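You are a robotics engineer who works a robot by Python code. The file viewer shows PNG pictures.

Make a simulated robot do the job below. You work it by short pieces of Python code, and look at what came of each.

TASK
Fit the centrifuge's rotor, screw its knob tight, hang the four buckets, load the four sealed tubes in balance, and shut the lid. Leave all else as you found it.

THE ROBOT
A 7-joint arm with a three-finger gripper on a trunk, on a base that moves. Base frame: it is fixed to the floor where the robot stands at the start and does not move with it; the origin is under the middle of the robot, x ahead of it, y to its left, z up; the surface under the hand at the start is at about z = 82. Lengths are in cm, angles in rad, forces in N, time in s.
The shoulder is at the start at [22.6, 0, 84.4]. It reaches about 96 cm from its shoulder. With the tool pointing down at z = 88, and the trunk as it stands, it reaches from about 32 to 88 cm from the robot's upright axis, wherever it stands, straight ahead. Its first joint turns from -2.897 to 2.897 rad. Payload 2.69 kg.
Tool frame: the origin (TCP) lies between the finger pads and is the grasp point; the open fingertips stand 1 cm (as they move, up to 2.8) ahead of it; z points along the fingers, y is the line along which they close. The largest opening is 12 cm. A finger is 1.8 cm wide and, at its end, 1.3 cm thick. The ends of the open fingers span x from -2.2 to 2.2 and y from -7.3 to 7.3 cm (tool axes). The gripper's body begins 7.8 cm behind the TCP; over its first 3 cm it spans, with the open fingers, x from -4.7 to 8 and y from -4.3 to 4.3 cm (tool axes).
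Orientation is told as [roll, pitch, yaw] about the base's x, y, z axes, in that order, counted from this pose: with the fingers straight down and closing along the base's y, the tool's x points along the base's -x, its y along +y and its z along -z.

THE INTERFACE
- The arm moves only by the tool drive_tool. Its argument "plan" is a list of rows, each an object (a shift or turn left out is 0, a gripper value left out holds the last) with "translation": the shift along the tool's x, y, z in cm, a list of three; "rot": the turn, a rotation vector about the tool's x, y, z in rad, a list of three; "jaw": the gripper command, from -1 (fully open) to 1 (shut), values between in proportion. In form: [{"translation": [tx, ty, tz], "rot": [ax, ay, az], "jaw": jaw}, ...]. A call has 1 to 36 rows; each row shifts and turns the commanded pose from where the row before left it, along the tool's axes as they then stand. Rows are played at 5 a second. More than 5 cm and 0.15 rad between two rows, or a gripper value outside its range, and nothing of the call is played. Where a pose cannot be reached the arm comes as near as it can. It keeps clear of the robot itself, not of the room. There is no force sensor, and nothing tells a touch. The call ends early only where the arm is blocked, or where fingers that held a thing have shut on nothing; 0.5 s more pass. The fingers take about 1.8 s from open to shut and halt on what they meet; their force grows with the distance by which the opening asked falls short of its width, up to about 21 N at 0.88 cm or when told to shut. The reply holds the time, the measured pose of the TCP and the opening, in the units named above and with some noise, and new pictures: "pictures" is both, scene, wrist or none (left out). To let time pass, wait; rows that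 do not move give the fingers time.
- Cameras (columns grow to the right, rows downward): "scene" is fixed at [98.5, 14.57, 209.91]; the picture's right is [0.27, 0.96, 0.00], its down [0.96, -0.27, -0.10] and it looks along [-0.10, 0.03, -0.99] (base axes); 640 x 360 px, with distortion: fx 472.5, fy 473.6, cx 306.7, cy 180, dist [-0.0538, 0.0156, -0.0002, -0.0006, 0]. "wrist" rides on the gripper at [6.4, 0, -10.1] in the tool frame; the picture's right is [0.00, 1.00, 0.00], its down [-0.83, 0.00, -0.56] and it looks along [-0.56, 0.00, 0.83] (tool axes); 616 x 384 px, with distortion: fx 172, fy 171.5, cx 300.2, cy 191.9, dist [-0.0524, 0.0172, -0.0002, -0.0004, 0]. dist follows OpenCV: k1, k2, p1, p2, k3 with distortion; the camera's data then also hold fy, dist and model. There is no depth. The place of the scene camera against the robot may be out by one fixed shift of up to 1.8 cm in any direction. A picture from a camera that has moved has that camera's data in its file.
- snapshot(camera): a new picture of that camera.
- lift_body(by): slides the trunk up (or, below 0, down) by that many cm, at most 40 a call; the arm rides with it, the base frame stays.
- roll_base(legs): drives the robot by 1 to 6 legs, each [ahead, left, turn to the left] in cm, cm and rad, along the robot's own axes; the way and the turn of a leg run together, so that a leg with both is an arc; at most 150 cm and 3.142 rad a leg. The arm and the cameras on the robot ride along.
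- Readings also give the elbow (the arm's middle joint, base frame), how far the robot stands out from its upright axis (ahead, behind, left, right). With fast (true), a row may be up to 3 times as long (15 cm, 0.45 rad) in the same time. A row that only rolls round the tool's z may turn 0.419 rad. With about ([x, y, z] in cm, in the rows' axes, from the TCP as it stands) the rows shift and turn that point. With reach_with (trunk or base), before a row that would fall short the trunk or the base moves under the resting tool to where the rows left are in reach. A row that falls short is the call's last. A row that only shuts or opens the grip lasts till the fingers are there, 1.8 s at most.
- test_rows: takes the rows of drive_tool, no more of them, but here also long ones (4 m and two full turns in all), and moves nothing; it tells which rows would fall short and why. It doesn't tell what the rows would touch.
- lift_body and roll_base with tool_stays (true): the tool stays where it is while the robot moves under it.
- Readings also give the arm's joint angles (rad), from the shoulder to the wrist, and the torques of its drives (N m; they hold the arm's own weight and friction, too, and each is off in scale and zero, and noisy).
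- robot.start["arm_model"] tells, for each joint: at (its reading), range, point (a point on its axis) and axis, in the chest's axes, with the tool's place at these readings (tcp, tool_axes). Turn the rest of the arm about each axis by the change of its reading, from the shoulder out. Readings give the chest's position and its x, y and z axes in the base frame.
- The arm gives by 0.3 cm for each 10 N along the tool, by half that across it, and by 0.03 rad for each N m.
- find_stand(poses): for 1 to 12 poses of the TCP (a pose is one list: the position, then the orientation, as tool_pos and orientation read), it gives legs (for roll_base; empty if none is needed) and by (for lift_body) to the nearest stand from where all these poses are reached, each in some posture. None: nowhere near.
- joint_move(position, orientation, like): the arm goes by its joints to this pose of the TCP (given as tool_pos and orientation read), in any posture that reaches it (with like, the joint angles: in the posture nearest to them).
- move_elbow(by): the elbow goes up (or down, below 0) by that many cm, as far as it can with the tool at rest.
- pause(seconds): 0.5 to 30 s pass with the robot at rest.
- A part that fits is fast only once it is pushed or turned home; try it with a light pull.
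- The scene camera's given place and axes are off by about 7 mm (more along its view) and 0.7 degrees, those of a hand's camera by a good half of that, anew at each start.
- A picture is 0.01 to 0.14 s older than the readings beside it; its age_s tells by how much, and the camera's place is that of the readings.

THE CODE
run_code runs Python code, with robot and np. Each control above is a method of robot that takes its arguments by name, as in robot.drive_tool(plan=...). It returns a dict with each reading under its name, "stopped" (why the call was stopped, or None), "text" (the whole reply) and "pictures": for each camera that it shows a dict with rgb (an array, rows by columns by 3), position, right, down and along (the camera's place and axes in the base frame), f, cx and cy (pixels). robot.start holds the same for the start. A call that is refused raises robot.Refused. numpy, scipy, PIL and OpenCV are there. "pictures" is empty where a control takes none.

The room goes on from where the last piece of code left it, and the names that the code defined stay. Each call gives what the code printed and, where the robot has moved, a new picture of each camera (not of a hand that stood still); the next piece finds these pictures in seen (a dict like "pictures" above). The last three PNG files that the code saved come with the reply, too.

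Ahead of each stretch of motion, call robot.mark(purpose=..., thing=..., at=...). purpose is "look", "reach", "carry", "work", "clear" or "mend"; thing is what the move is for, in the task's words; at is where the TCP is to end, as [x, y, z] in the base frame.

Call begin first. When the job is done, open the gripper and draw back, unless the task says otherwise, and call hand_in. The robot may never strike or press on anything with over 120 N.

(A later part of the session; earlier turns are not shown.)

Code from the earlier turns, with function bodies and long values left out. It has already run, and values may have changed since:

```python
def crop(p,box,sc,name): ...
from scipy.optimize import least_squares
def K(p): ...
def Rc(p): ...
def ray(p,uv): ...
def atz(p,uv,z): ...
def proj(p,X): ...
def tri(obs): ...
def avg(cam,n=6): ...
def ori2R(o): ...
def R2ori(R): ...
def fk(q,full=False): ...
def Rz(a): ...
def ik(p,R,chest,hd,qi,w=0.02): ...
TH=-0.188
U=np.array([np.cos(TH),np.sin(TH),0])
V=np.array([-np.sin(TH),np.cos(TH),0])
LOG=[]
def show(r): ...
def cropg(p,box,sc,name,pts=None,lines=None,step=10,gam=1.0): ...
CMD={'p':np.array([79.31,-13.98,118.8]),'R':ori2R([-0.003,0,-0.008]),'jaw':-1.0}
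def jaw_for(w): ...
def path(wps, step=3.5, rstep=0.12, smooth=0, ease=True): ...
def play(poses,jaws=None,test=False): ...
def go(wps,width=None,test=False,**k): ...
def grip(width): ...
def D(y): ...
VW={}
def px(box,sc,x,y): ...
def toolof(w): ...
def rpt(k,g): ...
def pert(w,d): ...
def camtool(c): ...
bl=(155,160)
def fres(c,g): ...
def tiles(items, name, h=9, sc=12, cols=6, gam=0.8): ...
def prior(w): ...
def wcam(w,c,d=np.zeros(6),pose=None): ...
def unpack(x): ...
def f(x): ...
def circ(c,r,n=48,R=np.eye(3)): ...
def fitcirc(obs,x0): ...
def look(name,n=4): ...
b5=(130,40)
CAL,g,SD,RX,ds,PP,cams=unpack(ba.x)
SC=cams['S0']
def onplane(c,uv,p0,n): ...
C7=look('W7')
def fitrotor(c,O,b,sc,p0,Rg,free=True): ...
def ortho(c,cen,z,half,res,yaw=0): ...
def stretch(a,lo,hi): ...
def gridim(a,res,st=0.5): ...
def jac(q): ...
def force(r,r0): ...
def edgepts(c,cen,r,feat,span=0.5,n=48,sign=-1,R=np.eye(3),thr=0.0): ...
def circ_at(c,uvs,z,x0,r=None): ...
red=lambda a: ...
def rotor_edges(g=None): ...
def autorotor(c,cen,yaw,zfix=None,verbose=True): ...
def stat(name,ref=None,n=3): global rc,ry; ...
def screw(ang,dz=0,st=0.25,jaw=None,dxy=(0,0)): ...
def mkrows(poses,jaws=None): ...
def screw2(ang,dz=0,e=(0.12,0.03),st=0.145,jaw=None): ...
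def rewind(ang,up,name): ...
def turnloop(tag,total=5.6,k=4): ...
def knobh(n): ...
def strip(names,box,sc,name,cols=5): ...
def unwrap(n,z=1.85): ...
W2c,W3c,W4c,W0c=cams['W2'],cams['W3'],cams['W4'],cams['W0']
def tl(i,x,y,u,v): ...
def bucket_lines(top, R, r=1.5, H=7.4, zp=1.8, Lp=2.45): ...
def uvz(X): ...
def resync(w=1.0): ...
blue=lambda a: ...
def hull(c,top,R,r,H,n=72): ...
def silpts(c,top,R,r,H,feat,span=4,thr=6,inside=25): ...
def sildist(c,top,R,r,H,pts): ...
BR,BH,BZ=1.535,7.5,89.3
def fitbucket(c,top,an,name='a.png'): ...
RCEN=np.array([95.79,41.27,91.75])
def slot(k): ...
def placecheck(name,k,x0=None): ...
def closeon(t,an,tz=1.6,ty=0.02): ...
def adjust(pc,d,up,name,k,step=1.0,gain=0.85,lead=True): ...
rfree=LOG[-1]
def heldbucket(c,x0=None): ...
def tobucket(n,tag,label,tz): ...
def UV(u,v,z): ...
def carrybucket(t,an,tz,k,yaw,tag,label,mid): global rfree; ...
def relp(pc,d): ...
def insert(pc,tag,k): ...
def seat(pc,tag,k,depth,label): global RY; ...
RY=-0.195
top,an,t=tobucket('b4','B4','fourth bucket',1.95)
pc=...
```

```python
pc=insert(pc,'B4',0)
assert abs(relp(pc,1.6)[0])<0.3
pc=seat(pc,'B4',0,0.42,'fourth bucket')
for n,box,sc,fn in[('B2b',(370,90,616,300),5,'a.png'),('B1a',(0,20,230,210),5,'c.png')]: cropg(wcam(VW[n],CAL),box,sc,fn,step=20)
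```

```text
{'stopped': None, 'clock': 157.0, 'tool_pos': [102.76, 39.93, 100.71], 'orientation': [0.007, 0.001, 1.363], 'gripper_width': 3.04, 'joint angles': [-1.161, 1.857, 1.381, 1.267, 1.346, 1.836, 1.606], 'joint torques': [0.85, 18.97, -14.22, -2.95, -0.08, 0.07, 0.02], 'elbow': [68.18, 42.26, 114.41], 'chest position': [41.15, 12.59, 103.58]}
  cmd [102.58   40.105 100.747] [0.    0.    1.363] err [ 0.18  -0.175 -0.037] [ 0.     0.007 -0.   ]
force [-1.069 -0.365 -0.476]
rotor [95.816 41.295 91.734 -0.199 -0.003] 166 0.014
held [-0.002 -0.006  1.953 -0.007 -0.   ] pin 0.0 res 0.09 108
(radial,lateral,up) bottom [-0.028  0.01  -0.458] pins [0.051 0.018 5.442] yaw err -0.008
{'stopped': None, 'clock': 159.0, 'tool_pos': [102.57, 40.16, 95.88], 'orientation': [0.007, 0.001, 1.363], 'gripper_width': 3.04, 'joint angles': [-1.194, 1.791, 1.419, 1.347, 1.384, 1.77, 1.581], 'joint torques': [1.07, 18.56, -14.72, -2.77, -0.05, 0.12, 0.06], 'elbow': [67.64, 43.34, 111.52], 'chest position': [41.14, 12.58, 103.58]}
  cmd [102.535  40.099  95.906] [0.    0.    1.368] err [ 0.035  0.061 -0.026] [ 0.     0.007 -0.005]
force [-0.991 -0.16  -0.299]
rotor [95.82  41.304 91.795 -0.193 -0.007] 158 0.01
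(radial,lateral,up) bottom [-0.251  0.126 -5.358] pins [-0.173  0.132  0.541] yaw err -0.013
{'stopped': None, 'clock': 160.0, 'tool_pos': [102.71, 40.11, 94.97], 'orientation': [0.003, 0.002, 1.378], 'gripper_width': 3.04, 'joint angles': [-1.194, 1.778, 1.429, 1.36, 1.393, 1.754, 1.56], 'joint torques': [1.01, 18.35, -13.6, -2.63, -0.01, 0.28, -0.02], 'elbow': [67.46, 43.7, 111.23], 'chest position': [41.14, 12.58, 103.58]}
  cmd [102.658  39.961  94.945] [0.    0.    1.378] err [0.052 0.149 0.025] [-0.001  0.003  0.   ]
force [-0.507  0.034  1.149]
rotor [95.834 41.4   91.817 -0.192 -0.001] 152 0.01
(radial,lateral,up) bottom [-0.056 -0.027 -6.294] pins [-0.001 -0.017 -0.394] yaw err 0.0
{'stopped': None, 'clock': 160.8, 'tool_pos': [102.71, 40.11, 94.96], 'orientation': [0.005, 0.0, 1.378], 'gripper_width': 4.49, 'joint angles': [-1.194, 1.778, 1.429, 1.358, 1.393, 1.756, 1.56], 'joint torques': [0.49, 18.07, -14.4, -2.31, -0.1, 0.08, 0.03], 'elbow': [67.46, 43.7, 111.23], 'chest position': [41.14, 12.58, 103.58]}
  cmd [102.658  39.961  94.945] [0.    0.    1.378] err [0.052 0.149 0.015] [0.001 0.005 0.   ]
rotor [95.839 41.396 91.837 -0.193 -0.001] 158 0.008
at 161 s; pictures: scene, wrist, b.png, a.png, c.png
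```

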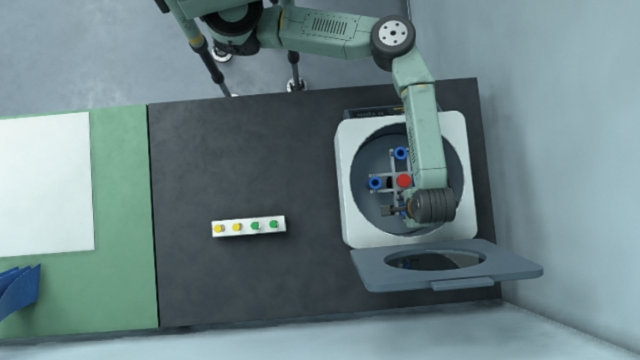

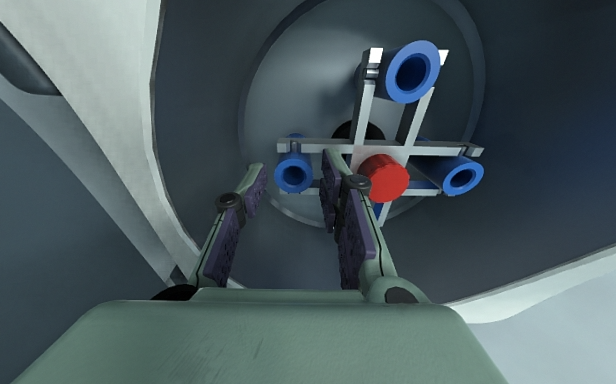

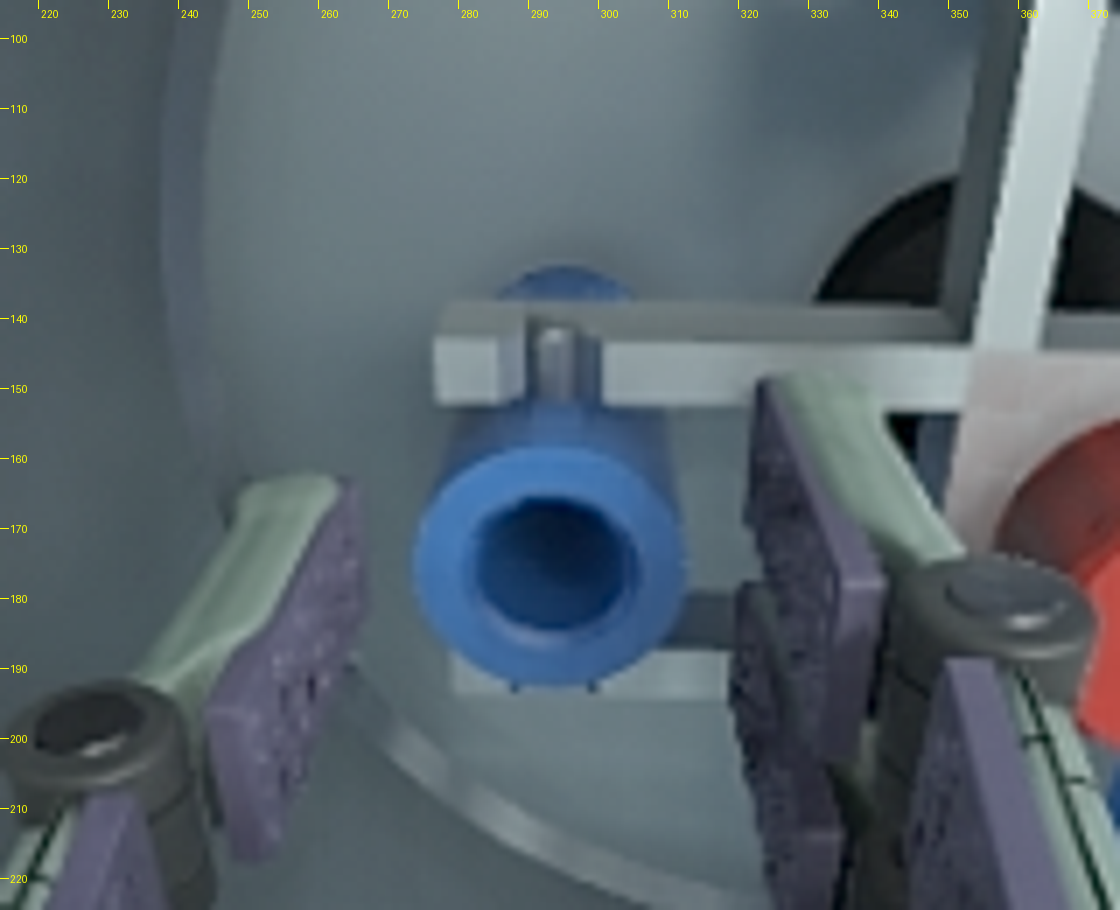

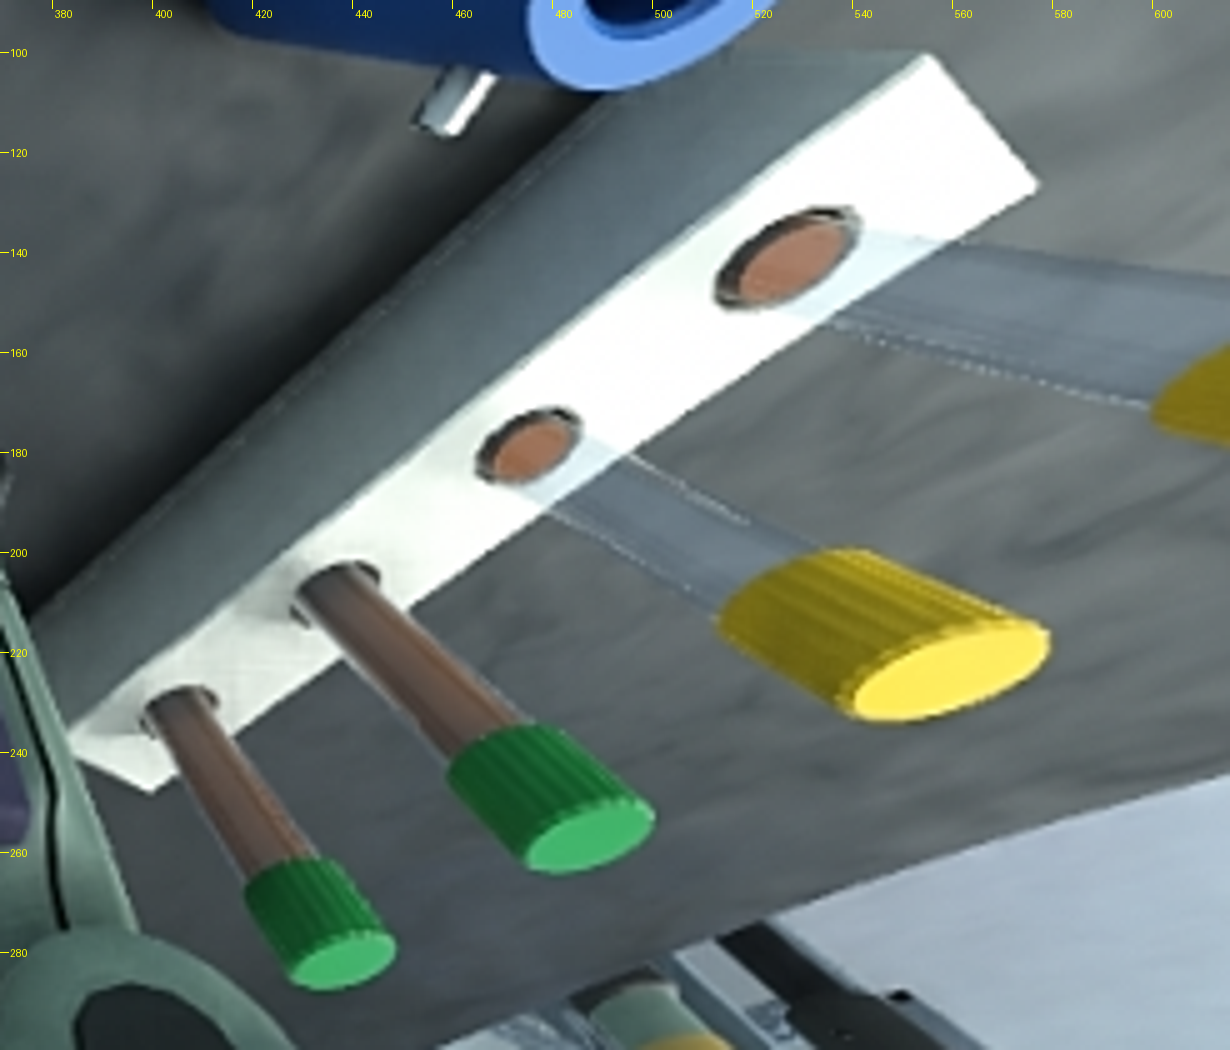

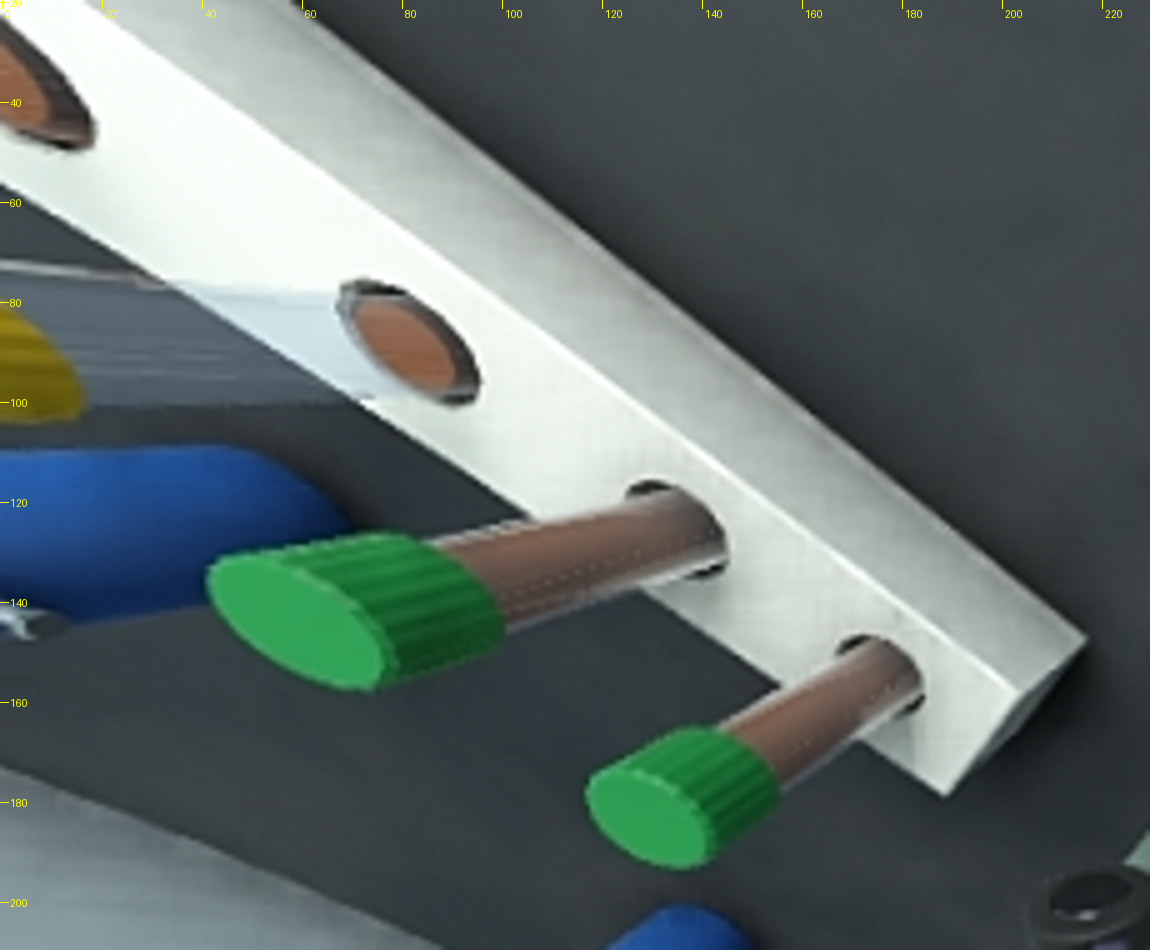

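```python
ca,cb=wcam(VW['B2b'],CAL),wcam(VW['B1a'],CAL);A=lambda x,y:(ca,px((370,90),5,x,y));B=lambda x,y:(cb,px((0,20),5,x,y));Q=lambda x,y:(W2c,px((260,140),8,x,y))
TB={4:tri([A(341,960),B(650,817),(C7,px(b5,4,425,871)),(SC,(273,223.6))]),3:tri([A(590,835),B(297,622),(C7,px(b5,4,323,807)),Q(834,407),(SC,(254.4,225.2))]),
2:tri([A(948,670),Q(697,382),(SC,(235.8,226.6)),(W3c,(247.5,239.5))]),1:tri([(C7,px(b5,4,62,640)),Q(559,357),(SC,(217.2,228.2)),(W3c,px(bl,12,812,795))])}
for k,v in TB.items(): print(k,v,uvz(v[0]))
print('holes',tri([A(178,712),B(880,675)]),tri([A(335,593),B(677,528)]),tri([A(528,446),B(410,342)]))
TB={k:v[0] for k,v in TB.items()}
green=lambda a:a[...,1]-0.5*(a[...,0]+a[...,2]);yellow=lambda a:0.5*(a[...,0]+a[...,1])-a[...,2]
for k,feat,views in[(4,green,[ca,cb,C7]),(3,green,[ca,cb,C7]),(2,yellow,[ca,W3c,W2c])]:
    x=np.r_[TB[k],1.0,1.8,np.zeros(2*len(views))]
    for it in range(2):
        S=[silpts(v,x[:3]+np.r_[x[5+2*i:7+2*i],0],np.eye(3),x[3],x[4],feat) for i,v in enumerate(views)]
        rr=least_squares(lambda x:np.concatenate([sildist(v,x[:3]+np.r_[x[5+2*i:7+2*i],0],np.eye(3),x[3],x[4],p) for i,(v,p) in enumerate(zip(views,S))]+[x[5:]*8]),x,loss='soft_l1',f_scale=.4);x=rr.x
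    print(k,x[:5],np.median(np.abs(rr.fun)))
# tube radius from its outline
for q in[A(700,497),A(640,568)]:
    o,d=ray(*q);n=np.cross(d,[0,0,1]);print((TB[2]-o)@n/np.linalg.norm(n))
```

```text
4 (array([97.383,  7.355, 92.202]), [0.09, 0.11, 0.17, 0.11]) [94.292 25.426 92.202]
3 (array([96.495,  2.802, 92.208]), [0.15, 0.16, 0.17, 0.1, 0.14]) [94.271 20.787 92.208]
2 (array([95.596, -1.751, 92.232]), [0.12, 0.11, 0.16, 0.04]) [94.239 16.146 92.232]
1 (array([94.834, -6.218, 92.035]), [0.1, 0.08, 0.02, 0.16]) [94.325 11.616 92.035]
holes (array([97.448,  7.278, 85.755]), [0.06, 0.06]) (array([96.575,  2.765, 85.748]), [0.08, 0.08]) (array([95.73 , -1.772, 85.758]), [0.08, 0.08])
4 [97.374  7.34  92.318  0.976  1.634] 0.1496504644086798
3 [96.483  2.835 92.317  0.982  1.633] 0.17380834930797562
2 [95.6   -1.741 92.359  0.987  1.663] 0.16219608211245884
0.6903590564868475
-0.7367582984290258
at 161 s; pictures: none, as the robot has not moved
```

```python
CR,CH,CZ=0.97,1.62,92.3
def cyl_lines(top,R,r,H): return [circ(top,r,R=R),circ(np.array(top)-H*R[:,2],r,R=R)]
def fitcap(c,top,feat,name='a.png'):
    x=np.array(top[:2],float)
    for sp in(6,3):
        S=silpts(c,np.r_[x,CZ],np.eye(3),CR,CH,feat,span=sp);rr=least_squares(lambda x:sildist(c,np.r_[x,CZ],np.eye(3),CR,CH,S),x,loss='cauchy',f_scale=.5);x=rr.x
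    top=np.r_[x,CZ];t=c['tR'].T@(top-c['tp']);print('cap',top,'in tool',t,'res',round(np.median(np.abs(rr.fun)),2))
    u,v=proj(c,top-[0,0,2])[0].astype(int);cropg(c,(u-55,v-50,u+55,v+50),7,name,lines=cyl_lines(top,np.eye(3),CR,CH),gam=.8);return top,t
def totube(n,tag,label,tz=1.2):
    feat=green if n>2 else yellow;top=np.r_[TB[n][:2],CZ];p=CMD['p'].copy();an=TH+np.pi/2
    robot.mark(purpose='reach',thing=label,at=[float(top[0]),float(top[1]),CZ+tz]);h=top+[0,0,4.6]
    w=[([p[0],p[1],103],CMD['R']),(UV(min(p@U+2,92),41,103.5),D(an)),(h+2*V+[0,0,4.5],D(an)),(h,D(an))]
    ps=path(w,smooth=1.0);r=play(ps,[None]*3+[jaw_for(3.8)]*(len(ps)-3));assert not r['stopped'];resync(0.5)
    c=look(tag+'a');top,t=fitcap(c,top,feat,'b.png');assert np.abs(t[:2]).max()<0.7
    r=go([(CMD['p']+top+[0,0,tz]-c['tp'],D(an))],step=1.8)
    c=look(tag+'b');return fitcap(c,top,feat)
top,t=totube(4,'T1','first green tube')
```

```text
{'stopped': None, 'clock': 164.2, 'tool_pos': [97.46, 7.18, 96.97], 'orientation': [0.004, 0.004, 1.385], 'gripper_width': 3.76, 'joint angles': [-0.869, 1.916, 1.388, 1.82, 1.187, 1.653, 0.747], 'joint torques': [0.77, 14.11, -14.61, -5.34, -0.15, 0.13, 0.05], 'elbow': [75.64, 35.48, 116.27], 'chest position': [41.14, 12.58, 103.58]}
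  cmd [97.383  7.355 96.9  ] [0.    0.    1.383] err [ 0.077 -0.175  0.07 ] [-0.003  0.005  0.002]
cap [97.368  7.277 92.3  ] in tool [-0.096  0.123  4.658] res 0.18
{'stopped': None, 'clock': 165.0, 'tool_pos': [97.46, 7.43, 93.35], 'orientation': [0.004, 0.004, 1.385], 'gripper_width': 3.76, 'joint angles': [-0.878, 1.89, 1.449, 1.862, 1.225, 1.59, 0.74], 'joint torques': [0.02, 13.83, -14.84, -4.11, -0.03, 0.0, 0.01], 'elbow': [75.54, 36.31, 115.15], 'chest position': [41.19, 12.57, 103.34]}
  cmd [97.298  7.371 93.477] [0.    0.    1.383] err [ 0.162  0.059 -0.127] [-0.003  0.005  0.002]
cap [97.409  7.298 92.3  ] in tool [0.089 0.057 1.081] res 0.21
at 165 s; pictures: scene, wrist, b.png, a.png
```

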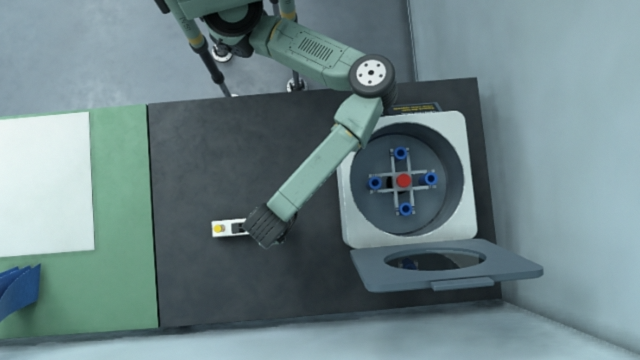

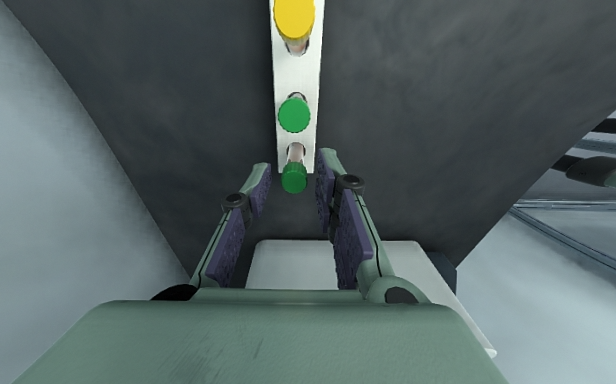

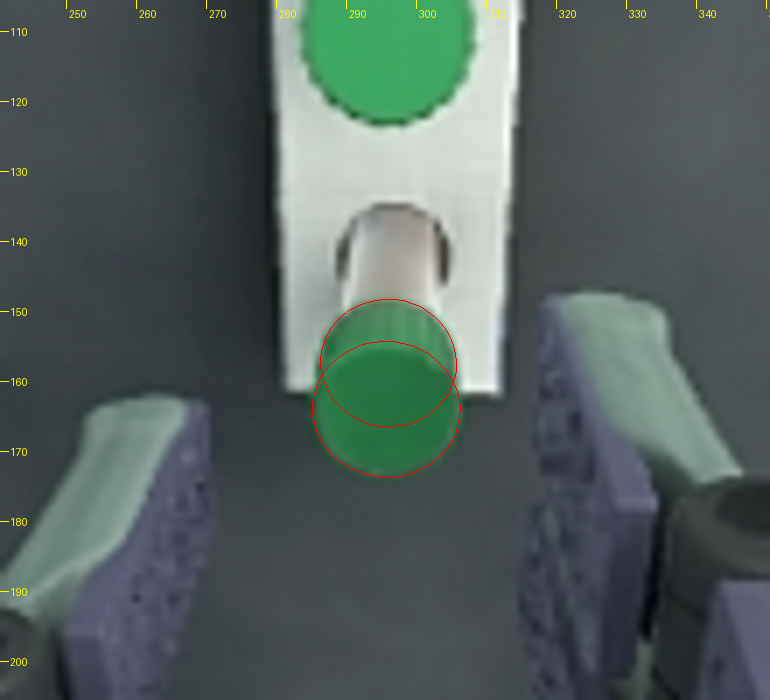

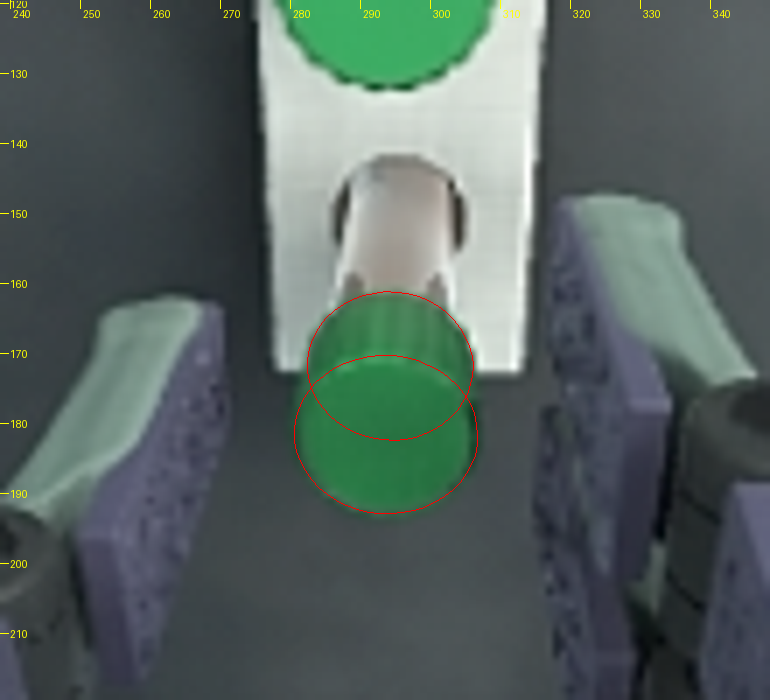

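```python
def carrytube(t,k,tag,label,tz=1.2):
    global rfree
    an=TH+np.pi/2;r=closeon(t*[.7,.7,1],an,tz,0.03);assert 1.5<r['gripper_width']<2.2
    p=CMD['p'].copy();R=D(an);sl=slot(k)+R@[-.17,-.03,0];robot.mark(purpose='carry',thing=label,at=[float(sl[0]),float(sl[1]),97.2])
    w=[(p+[0,0,8.5],R),(UV(p@U*.7+sl@U*.3,max(p@V+7,30),110.3),R),(UV(sl@U,43,111),R),(np.r_[(sl-V)[:2],111],R),(np.r_[sl[:2],105.4],R)]
    ps=path(w,smooth=1.0);tr=robot.test_rows(plan=mkrows(ps))['text'];print(tr);assert tr.startswith('every')
    r=play(ps);rfree=r;c=look(tag+'c',8);cc,yy=autorotor(c,RCEN+c['tR']@[-.14,0,0],RY);m=cc+7.02*Rz(yy+k*np.pi/2)[:,0]+[0,0,1.0]
    print('mouth in tool',c['tR'].T@(m-c['tp']));cropg(c,(255,115,335,200),12,'a.png',lines=[circ(m,BR),circ(m,.87)],gam=.75);return c,m
c,m=carrytube(t,1,'T1','first green tube')
```

```text
{'stopped': None, 'clock': 165.6, 'tool_pos': [97.54, 7.49, 93.51], 'orientation': [0.004, 0.004, 1.385], 'gripper_width': 1.98, 'joint angles': [-0.88, 1.892, 1.447, 1.862, 1.223, 1.592, 0.74], 'joint torques': [0.64, 14.19, -14.36, -4.82, -0.07, 0.09, 0.04], 'elbow': [75.5, 36.23, 114.86], 'chest position': [41.19, 12.57, 103.34]}
  cmd [97.279  7.317 93.584] [0.    0.    1.383] err [ 0.261  0.173 -0.074] [-0.003  0.005  0.002]
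every row is in reach
{'stopped': None, 'clock': 169.7, 'tool_pos': [97.13, 48.47, 105.27], 'orientation': [0.004, 0.004, 1.385], 'gripper_width': 1.98, 'joint angles': [-1.302, 1.901, 1.323, 1.183, 1.34, 1.918, 1.785], 'joint torques': [0.88, 18.39, -12.46, -2.32, 0.0, 0.03, 0.0], 'elbow': [63.71, 44.28, 115.99], 'chest position': [41.08, 12.54, 103.33]}
  cmd [ 97.195  48.322 105.4  ] [0.    0.    1.383] err [-0.065  0.148 -0.13 ] [-0.003  0.005  0.002]
rotor [95.933 41.306 91.73  -0.193 -0.004] 223 0.014
mouth in tool [ 0.172 -0.215 12.56 ]
at 170 s; pictures: scene, wrist, a.png
```

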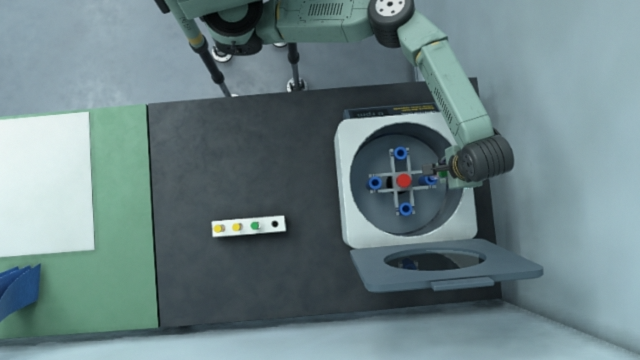

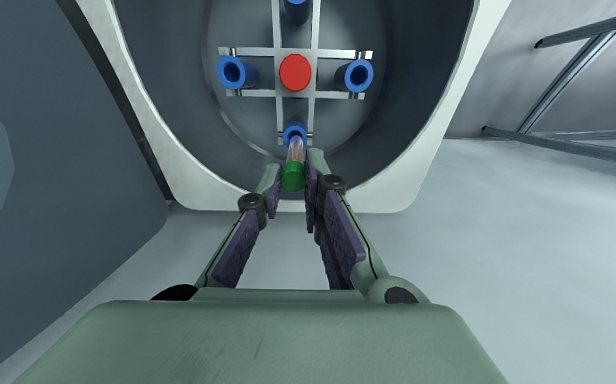

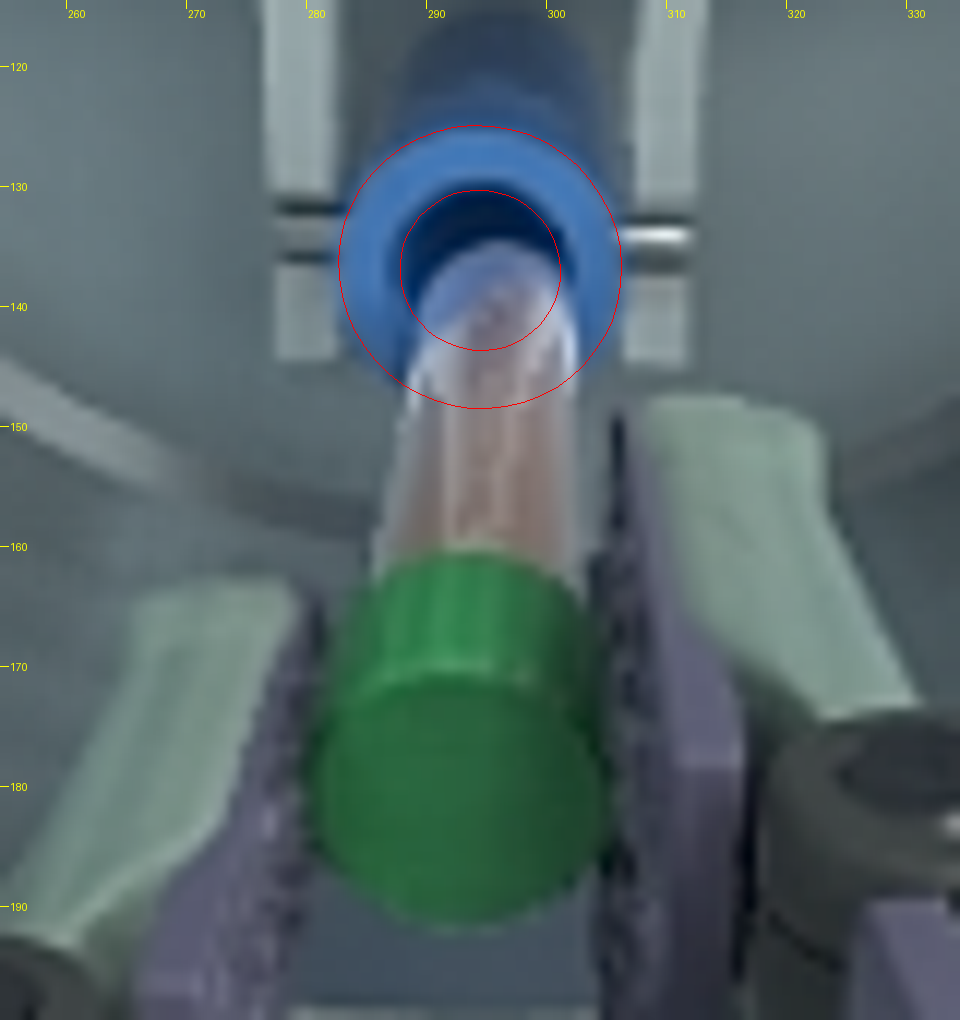

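```python
def heldcap(c,feat):
    ct=camtool(CAL);ct['rgb']=c['rgb'];x=np.array([0,0,1.2]);Rf=np.diag([1.,-1,-1])
    for sp in(4,2.5):
        S=silpts(ct,x,Rf,CR,CH,feat,span=sp,thr=4,inside=15);rr=least_squares(lambda x:np.r_[sildist(ct,x,Rf,CR,CH,S)],x,loss='cauchy',f_scale=.5);x=rr.x
    return x
ct=camtool(CAL);print(heldcap(c,green))
for z in(10,10.3,10.6): print(atz(ct,(295.9,140.8),z))
print(atz(ct,(288.6,148),8),atz(ct,(302.6,148),8))
```

```text
[-0.015 -0.019  1.426]
[ 0.472  0.022 10.   ]
[ 0.38   0.016 10.3  ]
[ 0.289  0.009 10.6  ]
[ 0.285 -0.716  8.   ] [0.307 0.786 8.   ]
at 170 s; pictures: none, as the robot has not moved
```

```python
def mouth(name,k,fn='a.png'):
    c=look(name,5);cc,yy=autorotor(c,RCEN+c['tR']@[-.14,0,0],RY);m=cc+7.02*Rz(yy+k*np.pi/2)[:,0]+[0,0,1.0];t=c['tR'].T@(m-c['tp'])
    print('mouth in tool',t,'force',force(LOG[-1],rfree)[:3]);cropg(c,(255,115,335,200),10,fn,lines=[circ(m,BR),circ(m,.87)],gam=.75);return c,t
def lower(dx,dy,dz,step):
    p=CMD['p'].copy();R=CMD['R'];n=max(2,int(np.ceil(dz/step)));d=R@[dx,dy,0]
    return play([(p+d+[0,0,-dz*(i+1)/n],R) for i in range(n)])
r=lower(0,-0.21,2.6,0.6);c,t=mouth('T1d',1)
```

```text
{'stopped': None, 'clock': 171.1, 'tool_pos': [97.32, 48.52, 102.81], 'orientation': [0.004, 0.005, 1.385], 'gripper_width': 1.98, 'joint angles': [-1.312, 1.866, 1.34, 1.222, 1.358, 1.885, 1.77], 'joint torques': [0.29, 18.59, -13.38, -2.35, 0.02, -0.03, 0.0], 'elbow': [63.3, 44.44, 114.84], 'chest position': [41.08, 12.54, 103.33]}
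  cmd [ 97.401  48.282 102.8  ] [0.    0.    1.383] err [-0.081  0.238  0.01 ] [-0.004  0.005  0.002]
rotor [95.823 41.328 91.707 -0.194 -0.004] 211 0.013
mouth in tool [ 0.219  0.087 10.094] force [ 0.448 -0.309 -1.089]
at 171 s; pictures: scene, wrist, a.png
```

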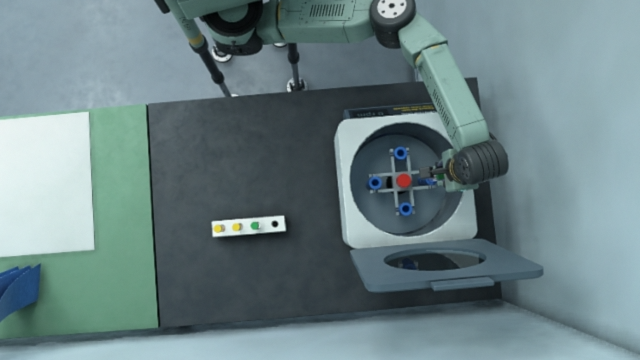

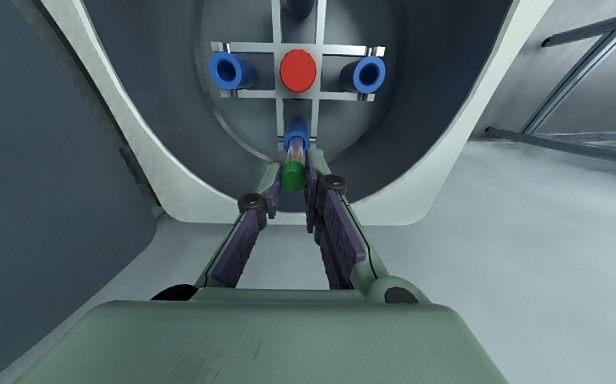

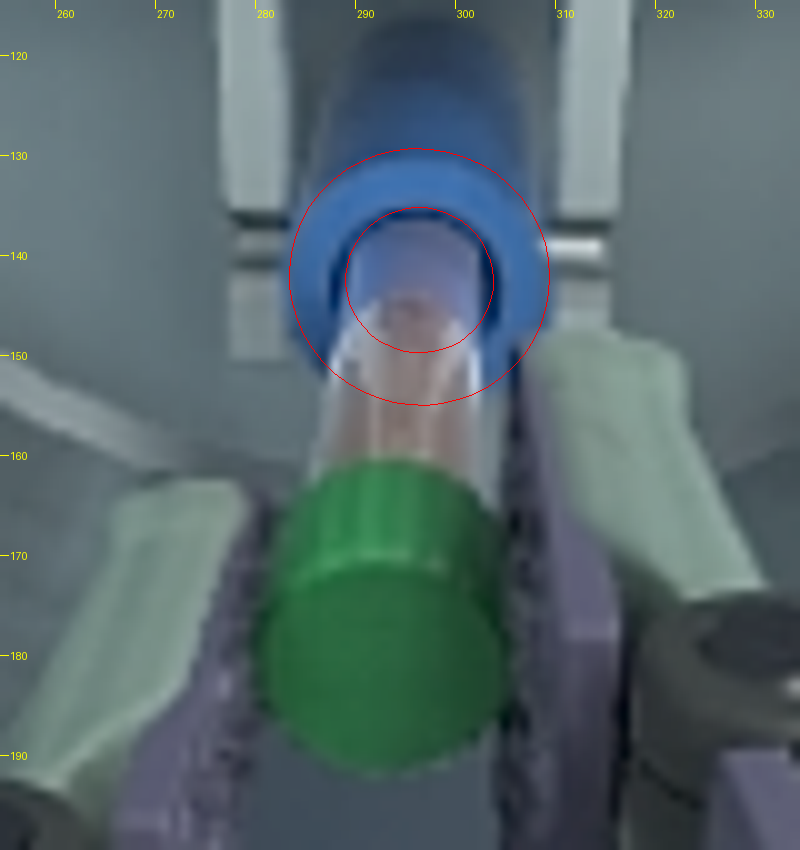

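```python
r=lower(0.1,0.05,4.6,0.95);c,t=mouth('T1e',1);print(heldcap(c,green))
```

```text
{'stopped': None, 'clock': 172.6, 'tool_pos': [97.36, 48.42, 97.98], 'orientation': [0.004, 0.004, 1.385], 'gripper_width': 1.98, 'joint angles': [-1.349, 1.841, 1.429, 1.309, 1.339, 1.777, 1.745], 'joint torques': [0.5, 18.91, -14.37, -2.98, -0.02, 0.05, 0.02], 'elbow': [62.55, 45.63, 113.39], 'chest position': [41.07, 12.54, 103.37]}
  cmd [97.333 48.193 98.2  ] [0.    0.    1.383] err [ 0.027  0.227 -0.22 ] [-0.003  0.005  0.002]
rotor [95.887 41.401 91.687 -0.194 -0.004] 192 0.013
mouth in tool [0.142 0.139 5.309] force [ 0.213 -0.781 -3.072]
[-0.047 -0.023  1.473]
at 173 s; pictures: scene, wrist, a.png
```

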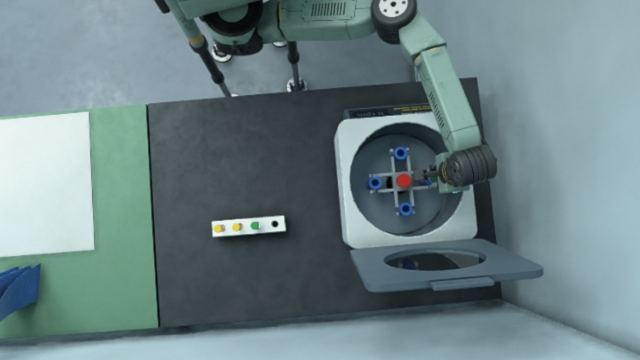

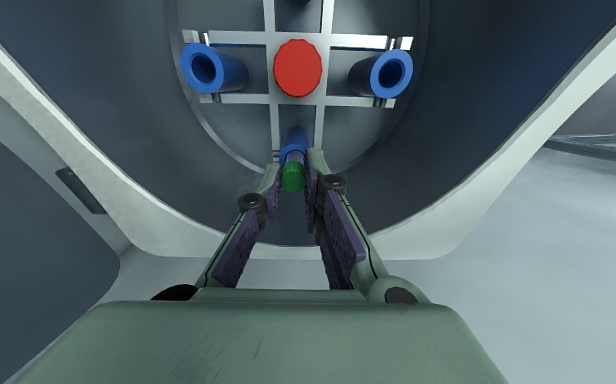

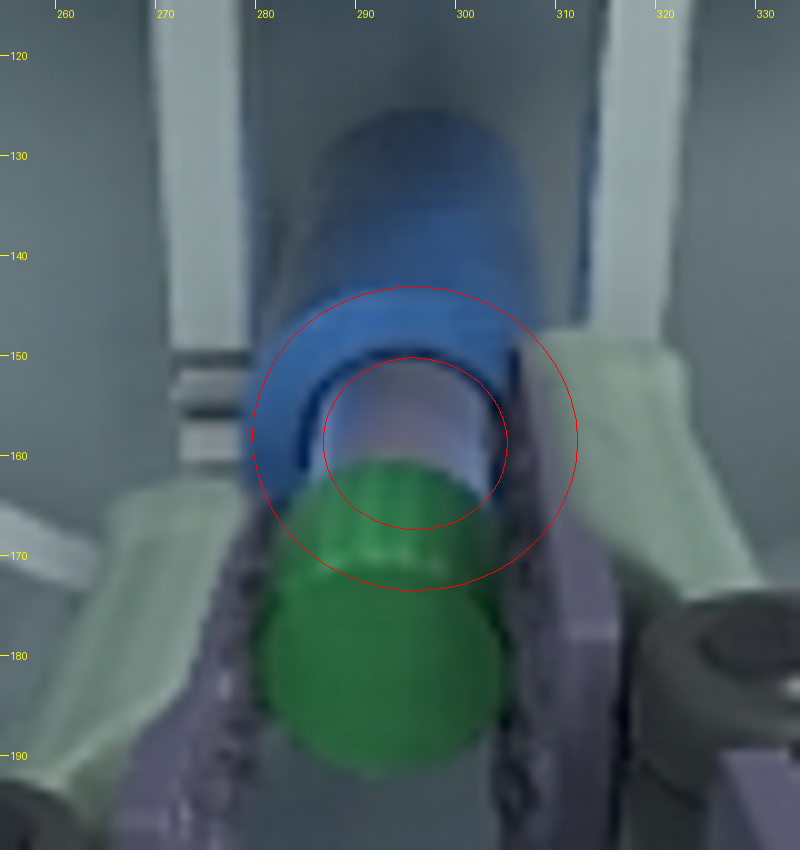

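```python
rfree=LOG[-1]
r=lower(0.03,0.08,0.7,0.35);c,t=mouth('T1f',1)
robot.mark(purpose='clear',thing='first green tube',at=[float(CMD['p'][0]),float(CMD['p'][1]),103])
r=grip(3.8);c,t=mouth('T1g',1,'b.png');print(heldcap(c,green))
```

```text
{'stopped': None, 'clock': 173.3, 'tool_pos': [97.39, 48.32, 97.26], 'orientation': [0.004, 0.004, 1.385], 'gripper_width': 1.98, 'joint angles': [-1.354, 1.831, 1.435, 1.321, 1.344, 1.766, 1.74], 'joint torques': [0.22, 18.48, -14.14, -2.55, -0.01, 0.02, 0.01], 'elbow': [62.11, 45.49, 113.41], 'chest position': [41.08, 12.54, 103.37]}
  cmd [97.249 48.179 97.5  ] [0.    0.    1.383] err [ 0.141  0.141 -0.24 ] [-0.003  0.005  0.002]
rotor [95.879 41.261 91.727 -0.194 -0.005] 188 0.006
mouth in tool [0.146 0.143 4.58 ] force [0.418 0.342 1.127]
{'stopped': None, 'clock': 174.1, 'tool_pos': [97.38, 48.32, 97.26], 'orientation': [0.004, 0.004, 1.385], 'gripper_width': 3.82, 'joint angles': [-1.354, 1.831, 1.435, 1.321, 1.344, 1.766, 1.74], 'joint torques': [0.54, 18.48, -14.0, -2.87, -0.07, 0.13, 0.02], 'elbow': [62.11, 45.49, 113.41], 'chest position': [41.08, 12.54, 103.37]}
  cmd [97.249 48.179 97.5  ] [0.    0.    1.383] err [ 0.131  0.141 -0.24 ] [-0.003  0.005  0.002]
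rotor [95.878 41.254 91.715 -0.194 -0.005] 189 0.005
mouth in tool [0.153 0.134 4.591] force [0.266 0.214 0.912]
[0.15  0.038 1.64 ]
at 174 s; pictures: scene, wrist, a.png, b.png
```

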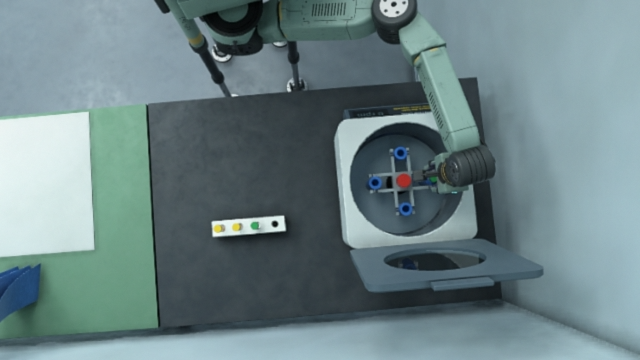

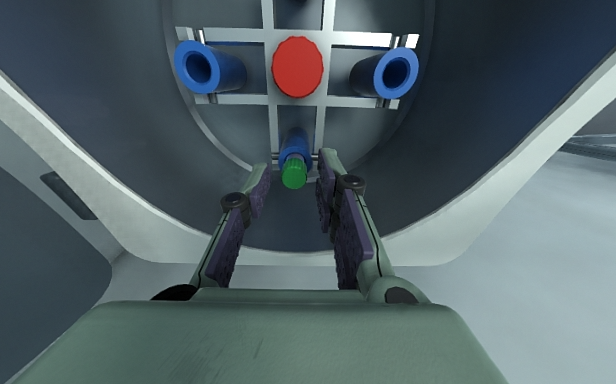

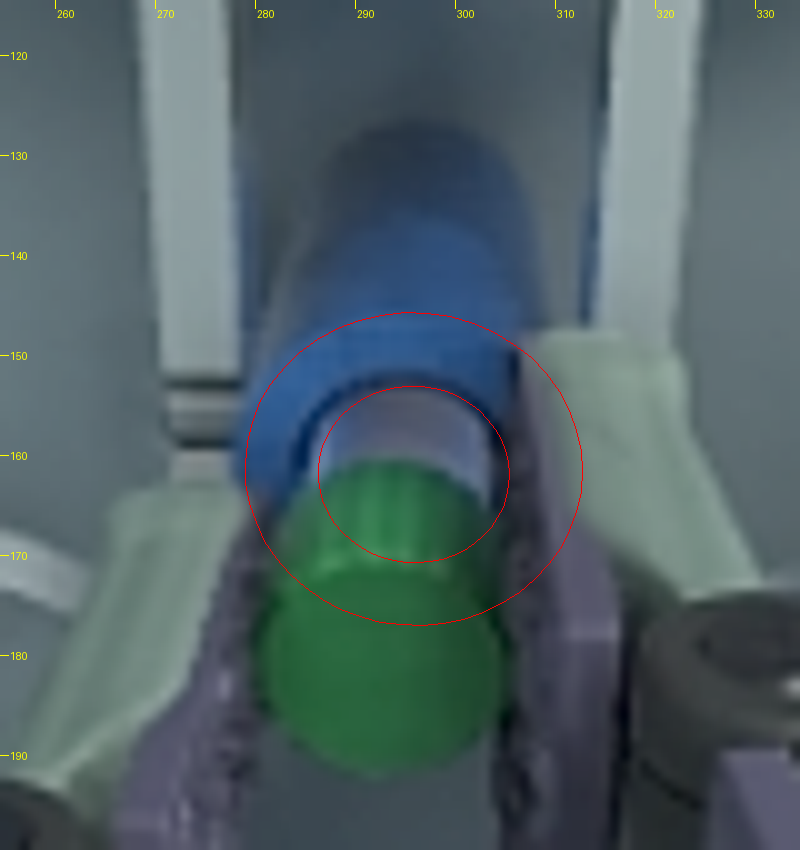

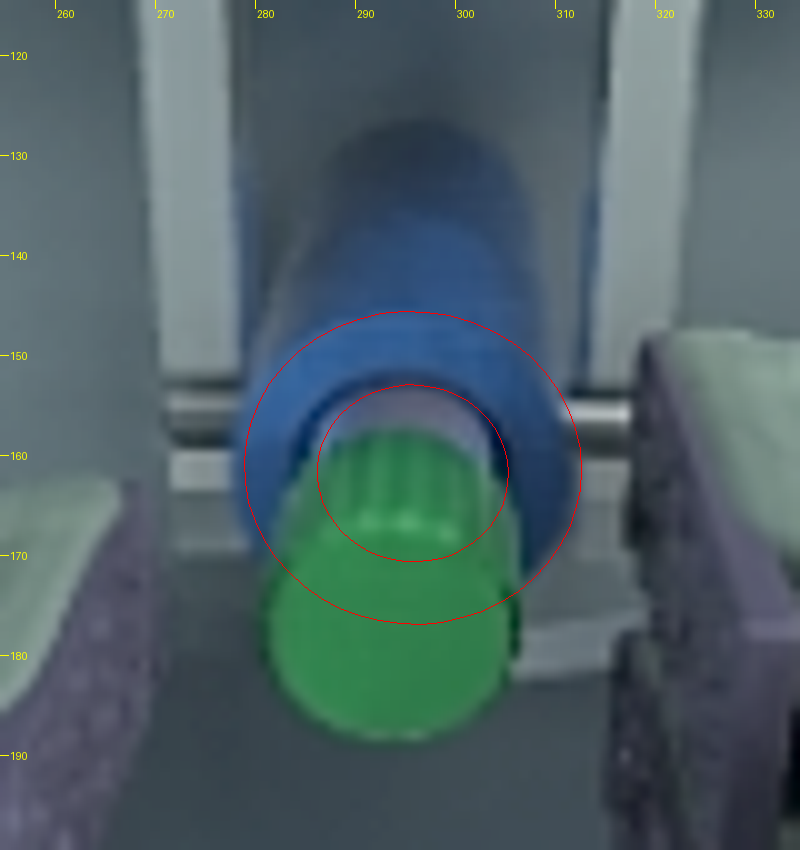

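```python
top,t=totube(3,'T2','second green tube')
assert np.abs(t[:2]).max()<0.4
c,m=carrytube(t,3,'T2','second green tube')
```

```text
{'stopped': None, 'clock': 178.0, 'tool_pos': [96.92, 2.86, 97.05], 'orientation': [0.004, 0.002, 1.385], 'gripper_width': 3.82, 'joint angles': [-0.773, 1.915, 1.389, 1.82, 1.187, 1.653, 0.651], 'joint torques': [0.12, 13.71, -14.08, -4.75, 0.0, -0.01, 0.0], 'elbow': [77.73, 33.1, 116.1], 'chest position': [41.07, 12.54, 103.33]}
  cmd [96.495  2.802 96.9  ] [0.    0.    1.383] err [0.425 0.058 0.15 ] [-0.001  0.004  0.002]
cap [96.626  2.822 92.3  ] in tool [0.036 0.268 4.693] res 0.08
{'stopped': None, 'clock': 179.0, 'tool_pos': [96.38, 2.79, 93.35], 'orientation': [0.004, 0.004, 1.385], 'gripper_width': 3.82, 'joint angles': [-0.78, 1.874, 1.438, 1.874, 1.237, 1.6, 0.628], 'joint torques': [0.3, 14.33, -14.85, -4.83, -0.16, 0.16, 0.06], 'elbow': [78.32, 33.84, 114.47], 'chest position': [41.07, 12.54, 103.33]}
  cmd [96.417  2.839 93.483] [0.    0.    1.383] err [-0.037 -0.049 -0.133] [-0.003  0.005  0.002]
cap [96.506  2.767 92.3  ] in tool [-0.038 -0.088  1.052] res 0.26
{'stopped': None, 'clock': 179.5, 'tool_pos': [96.36, 2.73, 93.59], 'orientation': [0.004, 0.004, 1.385], 'gripper_width': 1.96, 'joint angles': [-0.782, 1.876, 1.436, 1.874, 1.236, 1.602, 0.628], 'joint torques': [0.54, 14.31, -14.64, -4.85, -0.14, 0.13, 0.05], 'elbow': [77.92, 33.8, 114.87], 'chest position': [41.08, 12.54, 103.33]}
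  cmd [96.503  2.847 93.616] [0.    0.    1.383] err [-0.143 -0.117 -0.026] [-0.003  0.005  0.002]
every row is in reach
{'stopped': None, 'clock': 183.0, 'tool_pos': [94.43, 34.8, 105.28], 'orientation': [-0.001, -0.001, 1.386], 'gripper_width': 1.93, 'joint angles': [-1.363, 1.934, 1.244, 1.618, 1.178, 1.857, 1.377], 'joint torques': [1.04, 14.75, -13.59, -4.87, -0.03, 0.11, 0.07], 'elbow': [61.64, 44.22, 117.45], 'chest position': [41.08, 12.55, 103.3]}
  cmd [ 94.508  34.541 105.4  ] [0.    0.    1.383] err [-0.078  0.259 -0.12 ] [ 0.001 -0.001  0.003]
rotor [95.841 41.457 91.746 -0.195  0.003] 104 0.021
mouth in tool [ 0.182 -0.033 12.528]
at 183 s; pictures: scene, wrist, b.png, a.png
```

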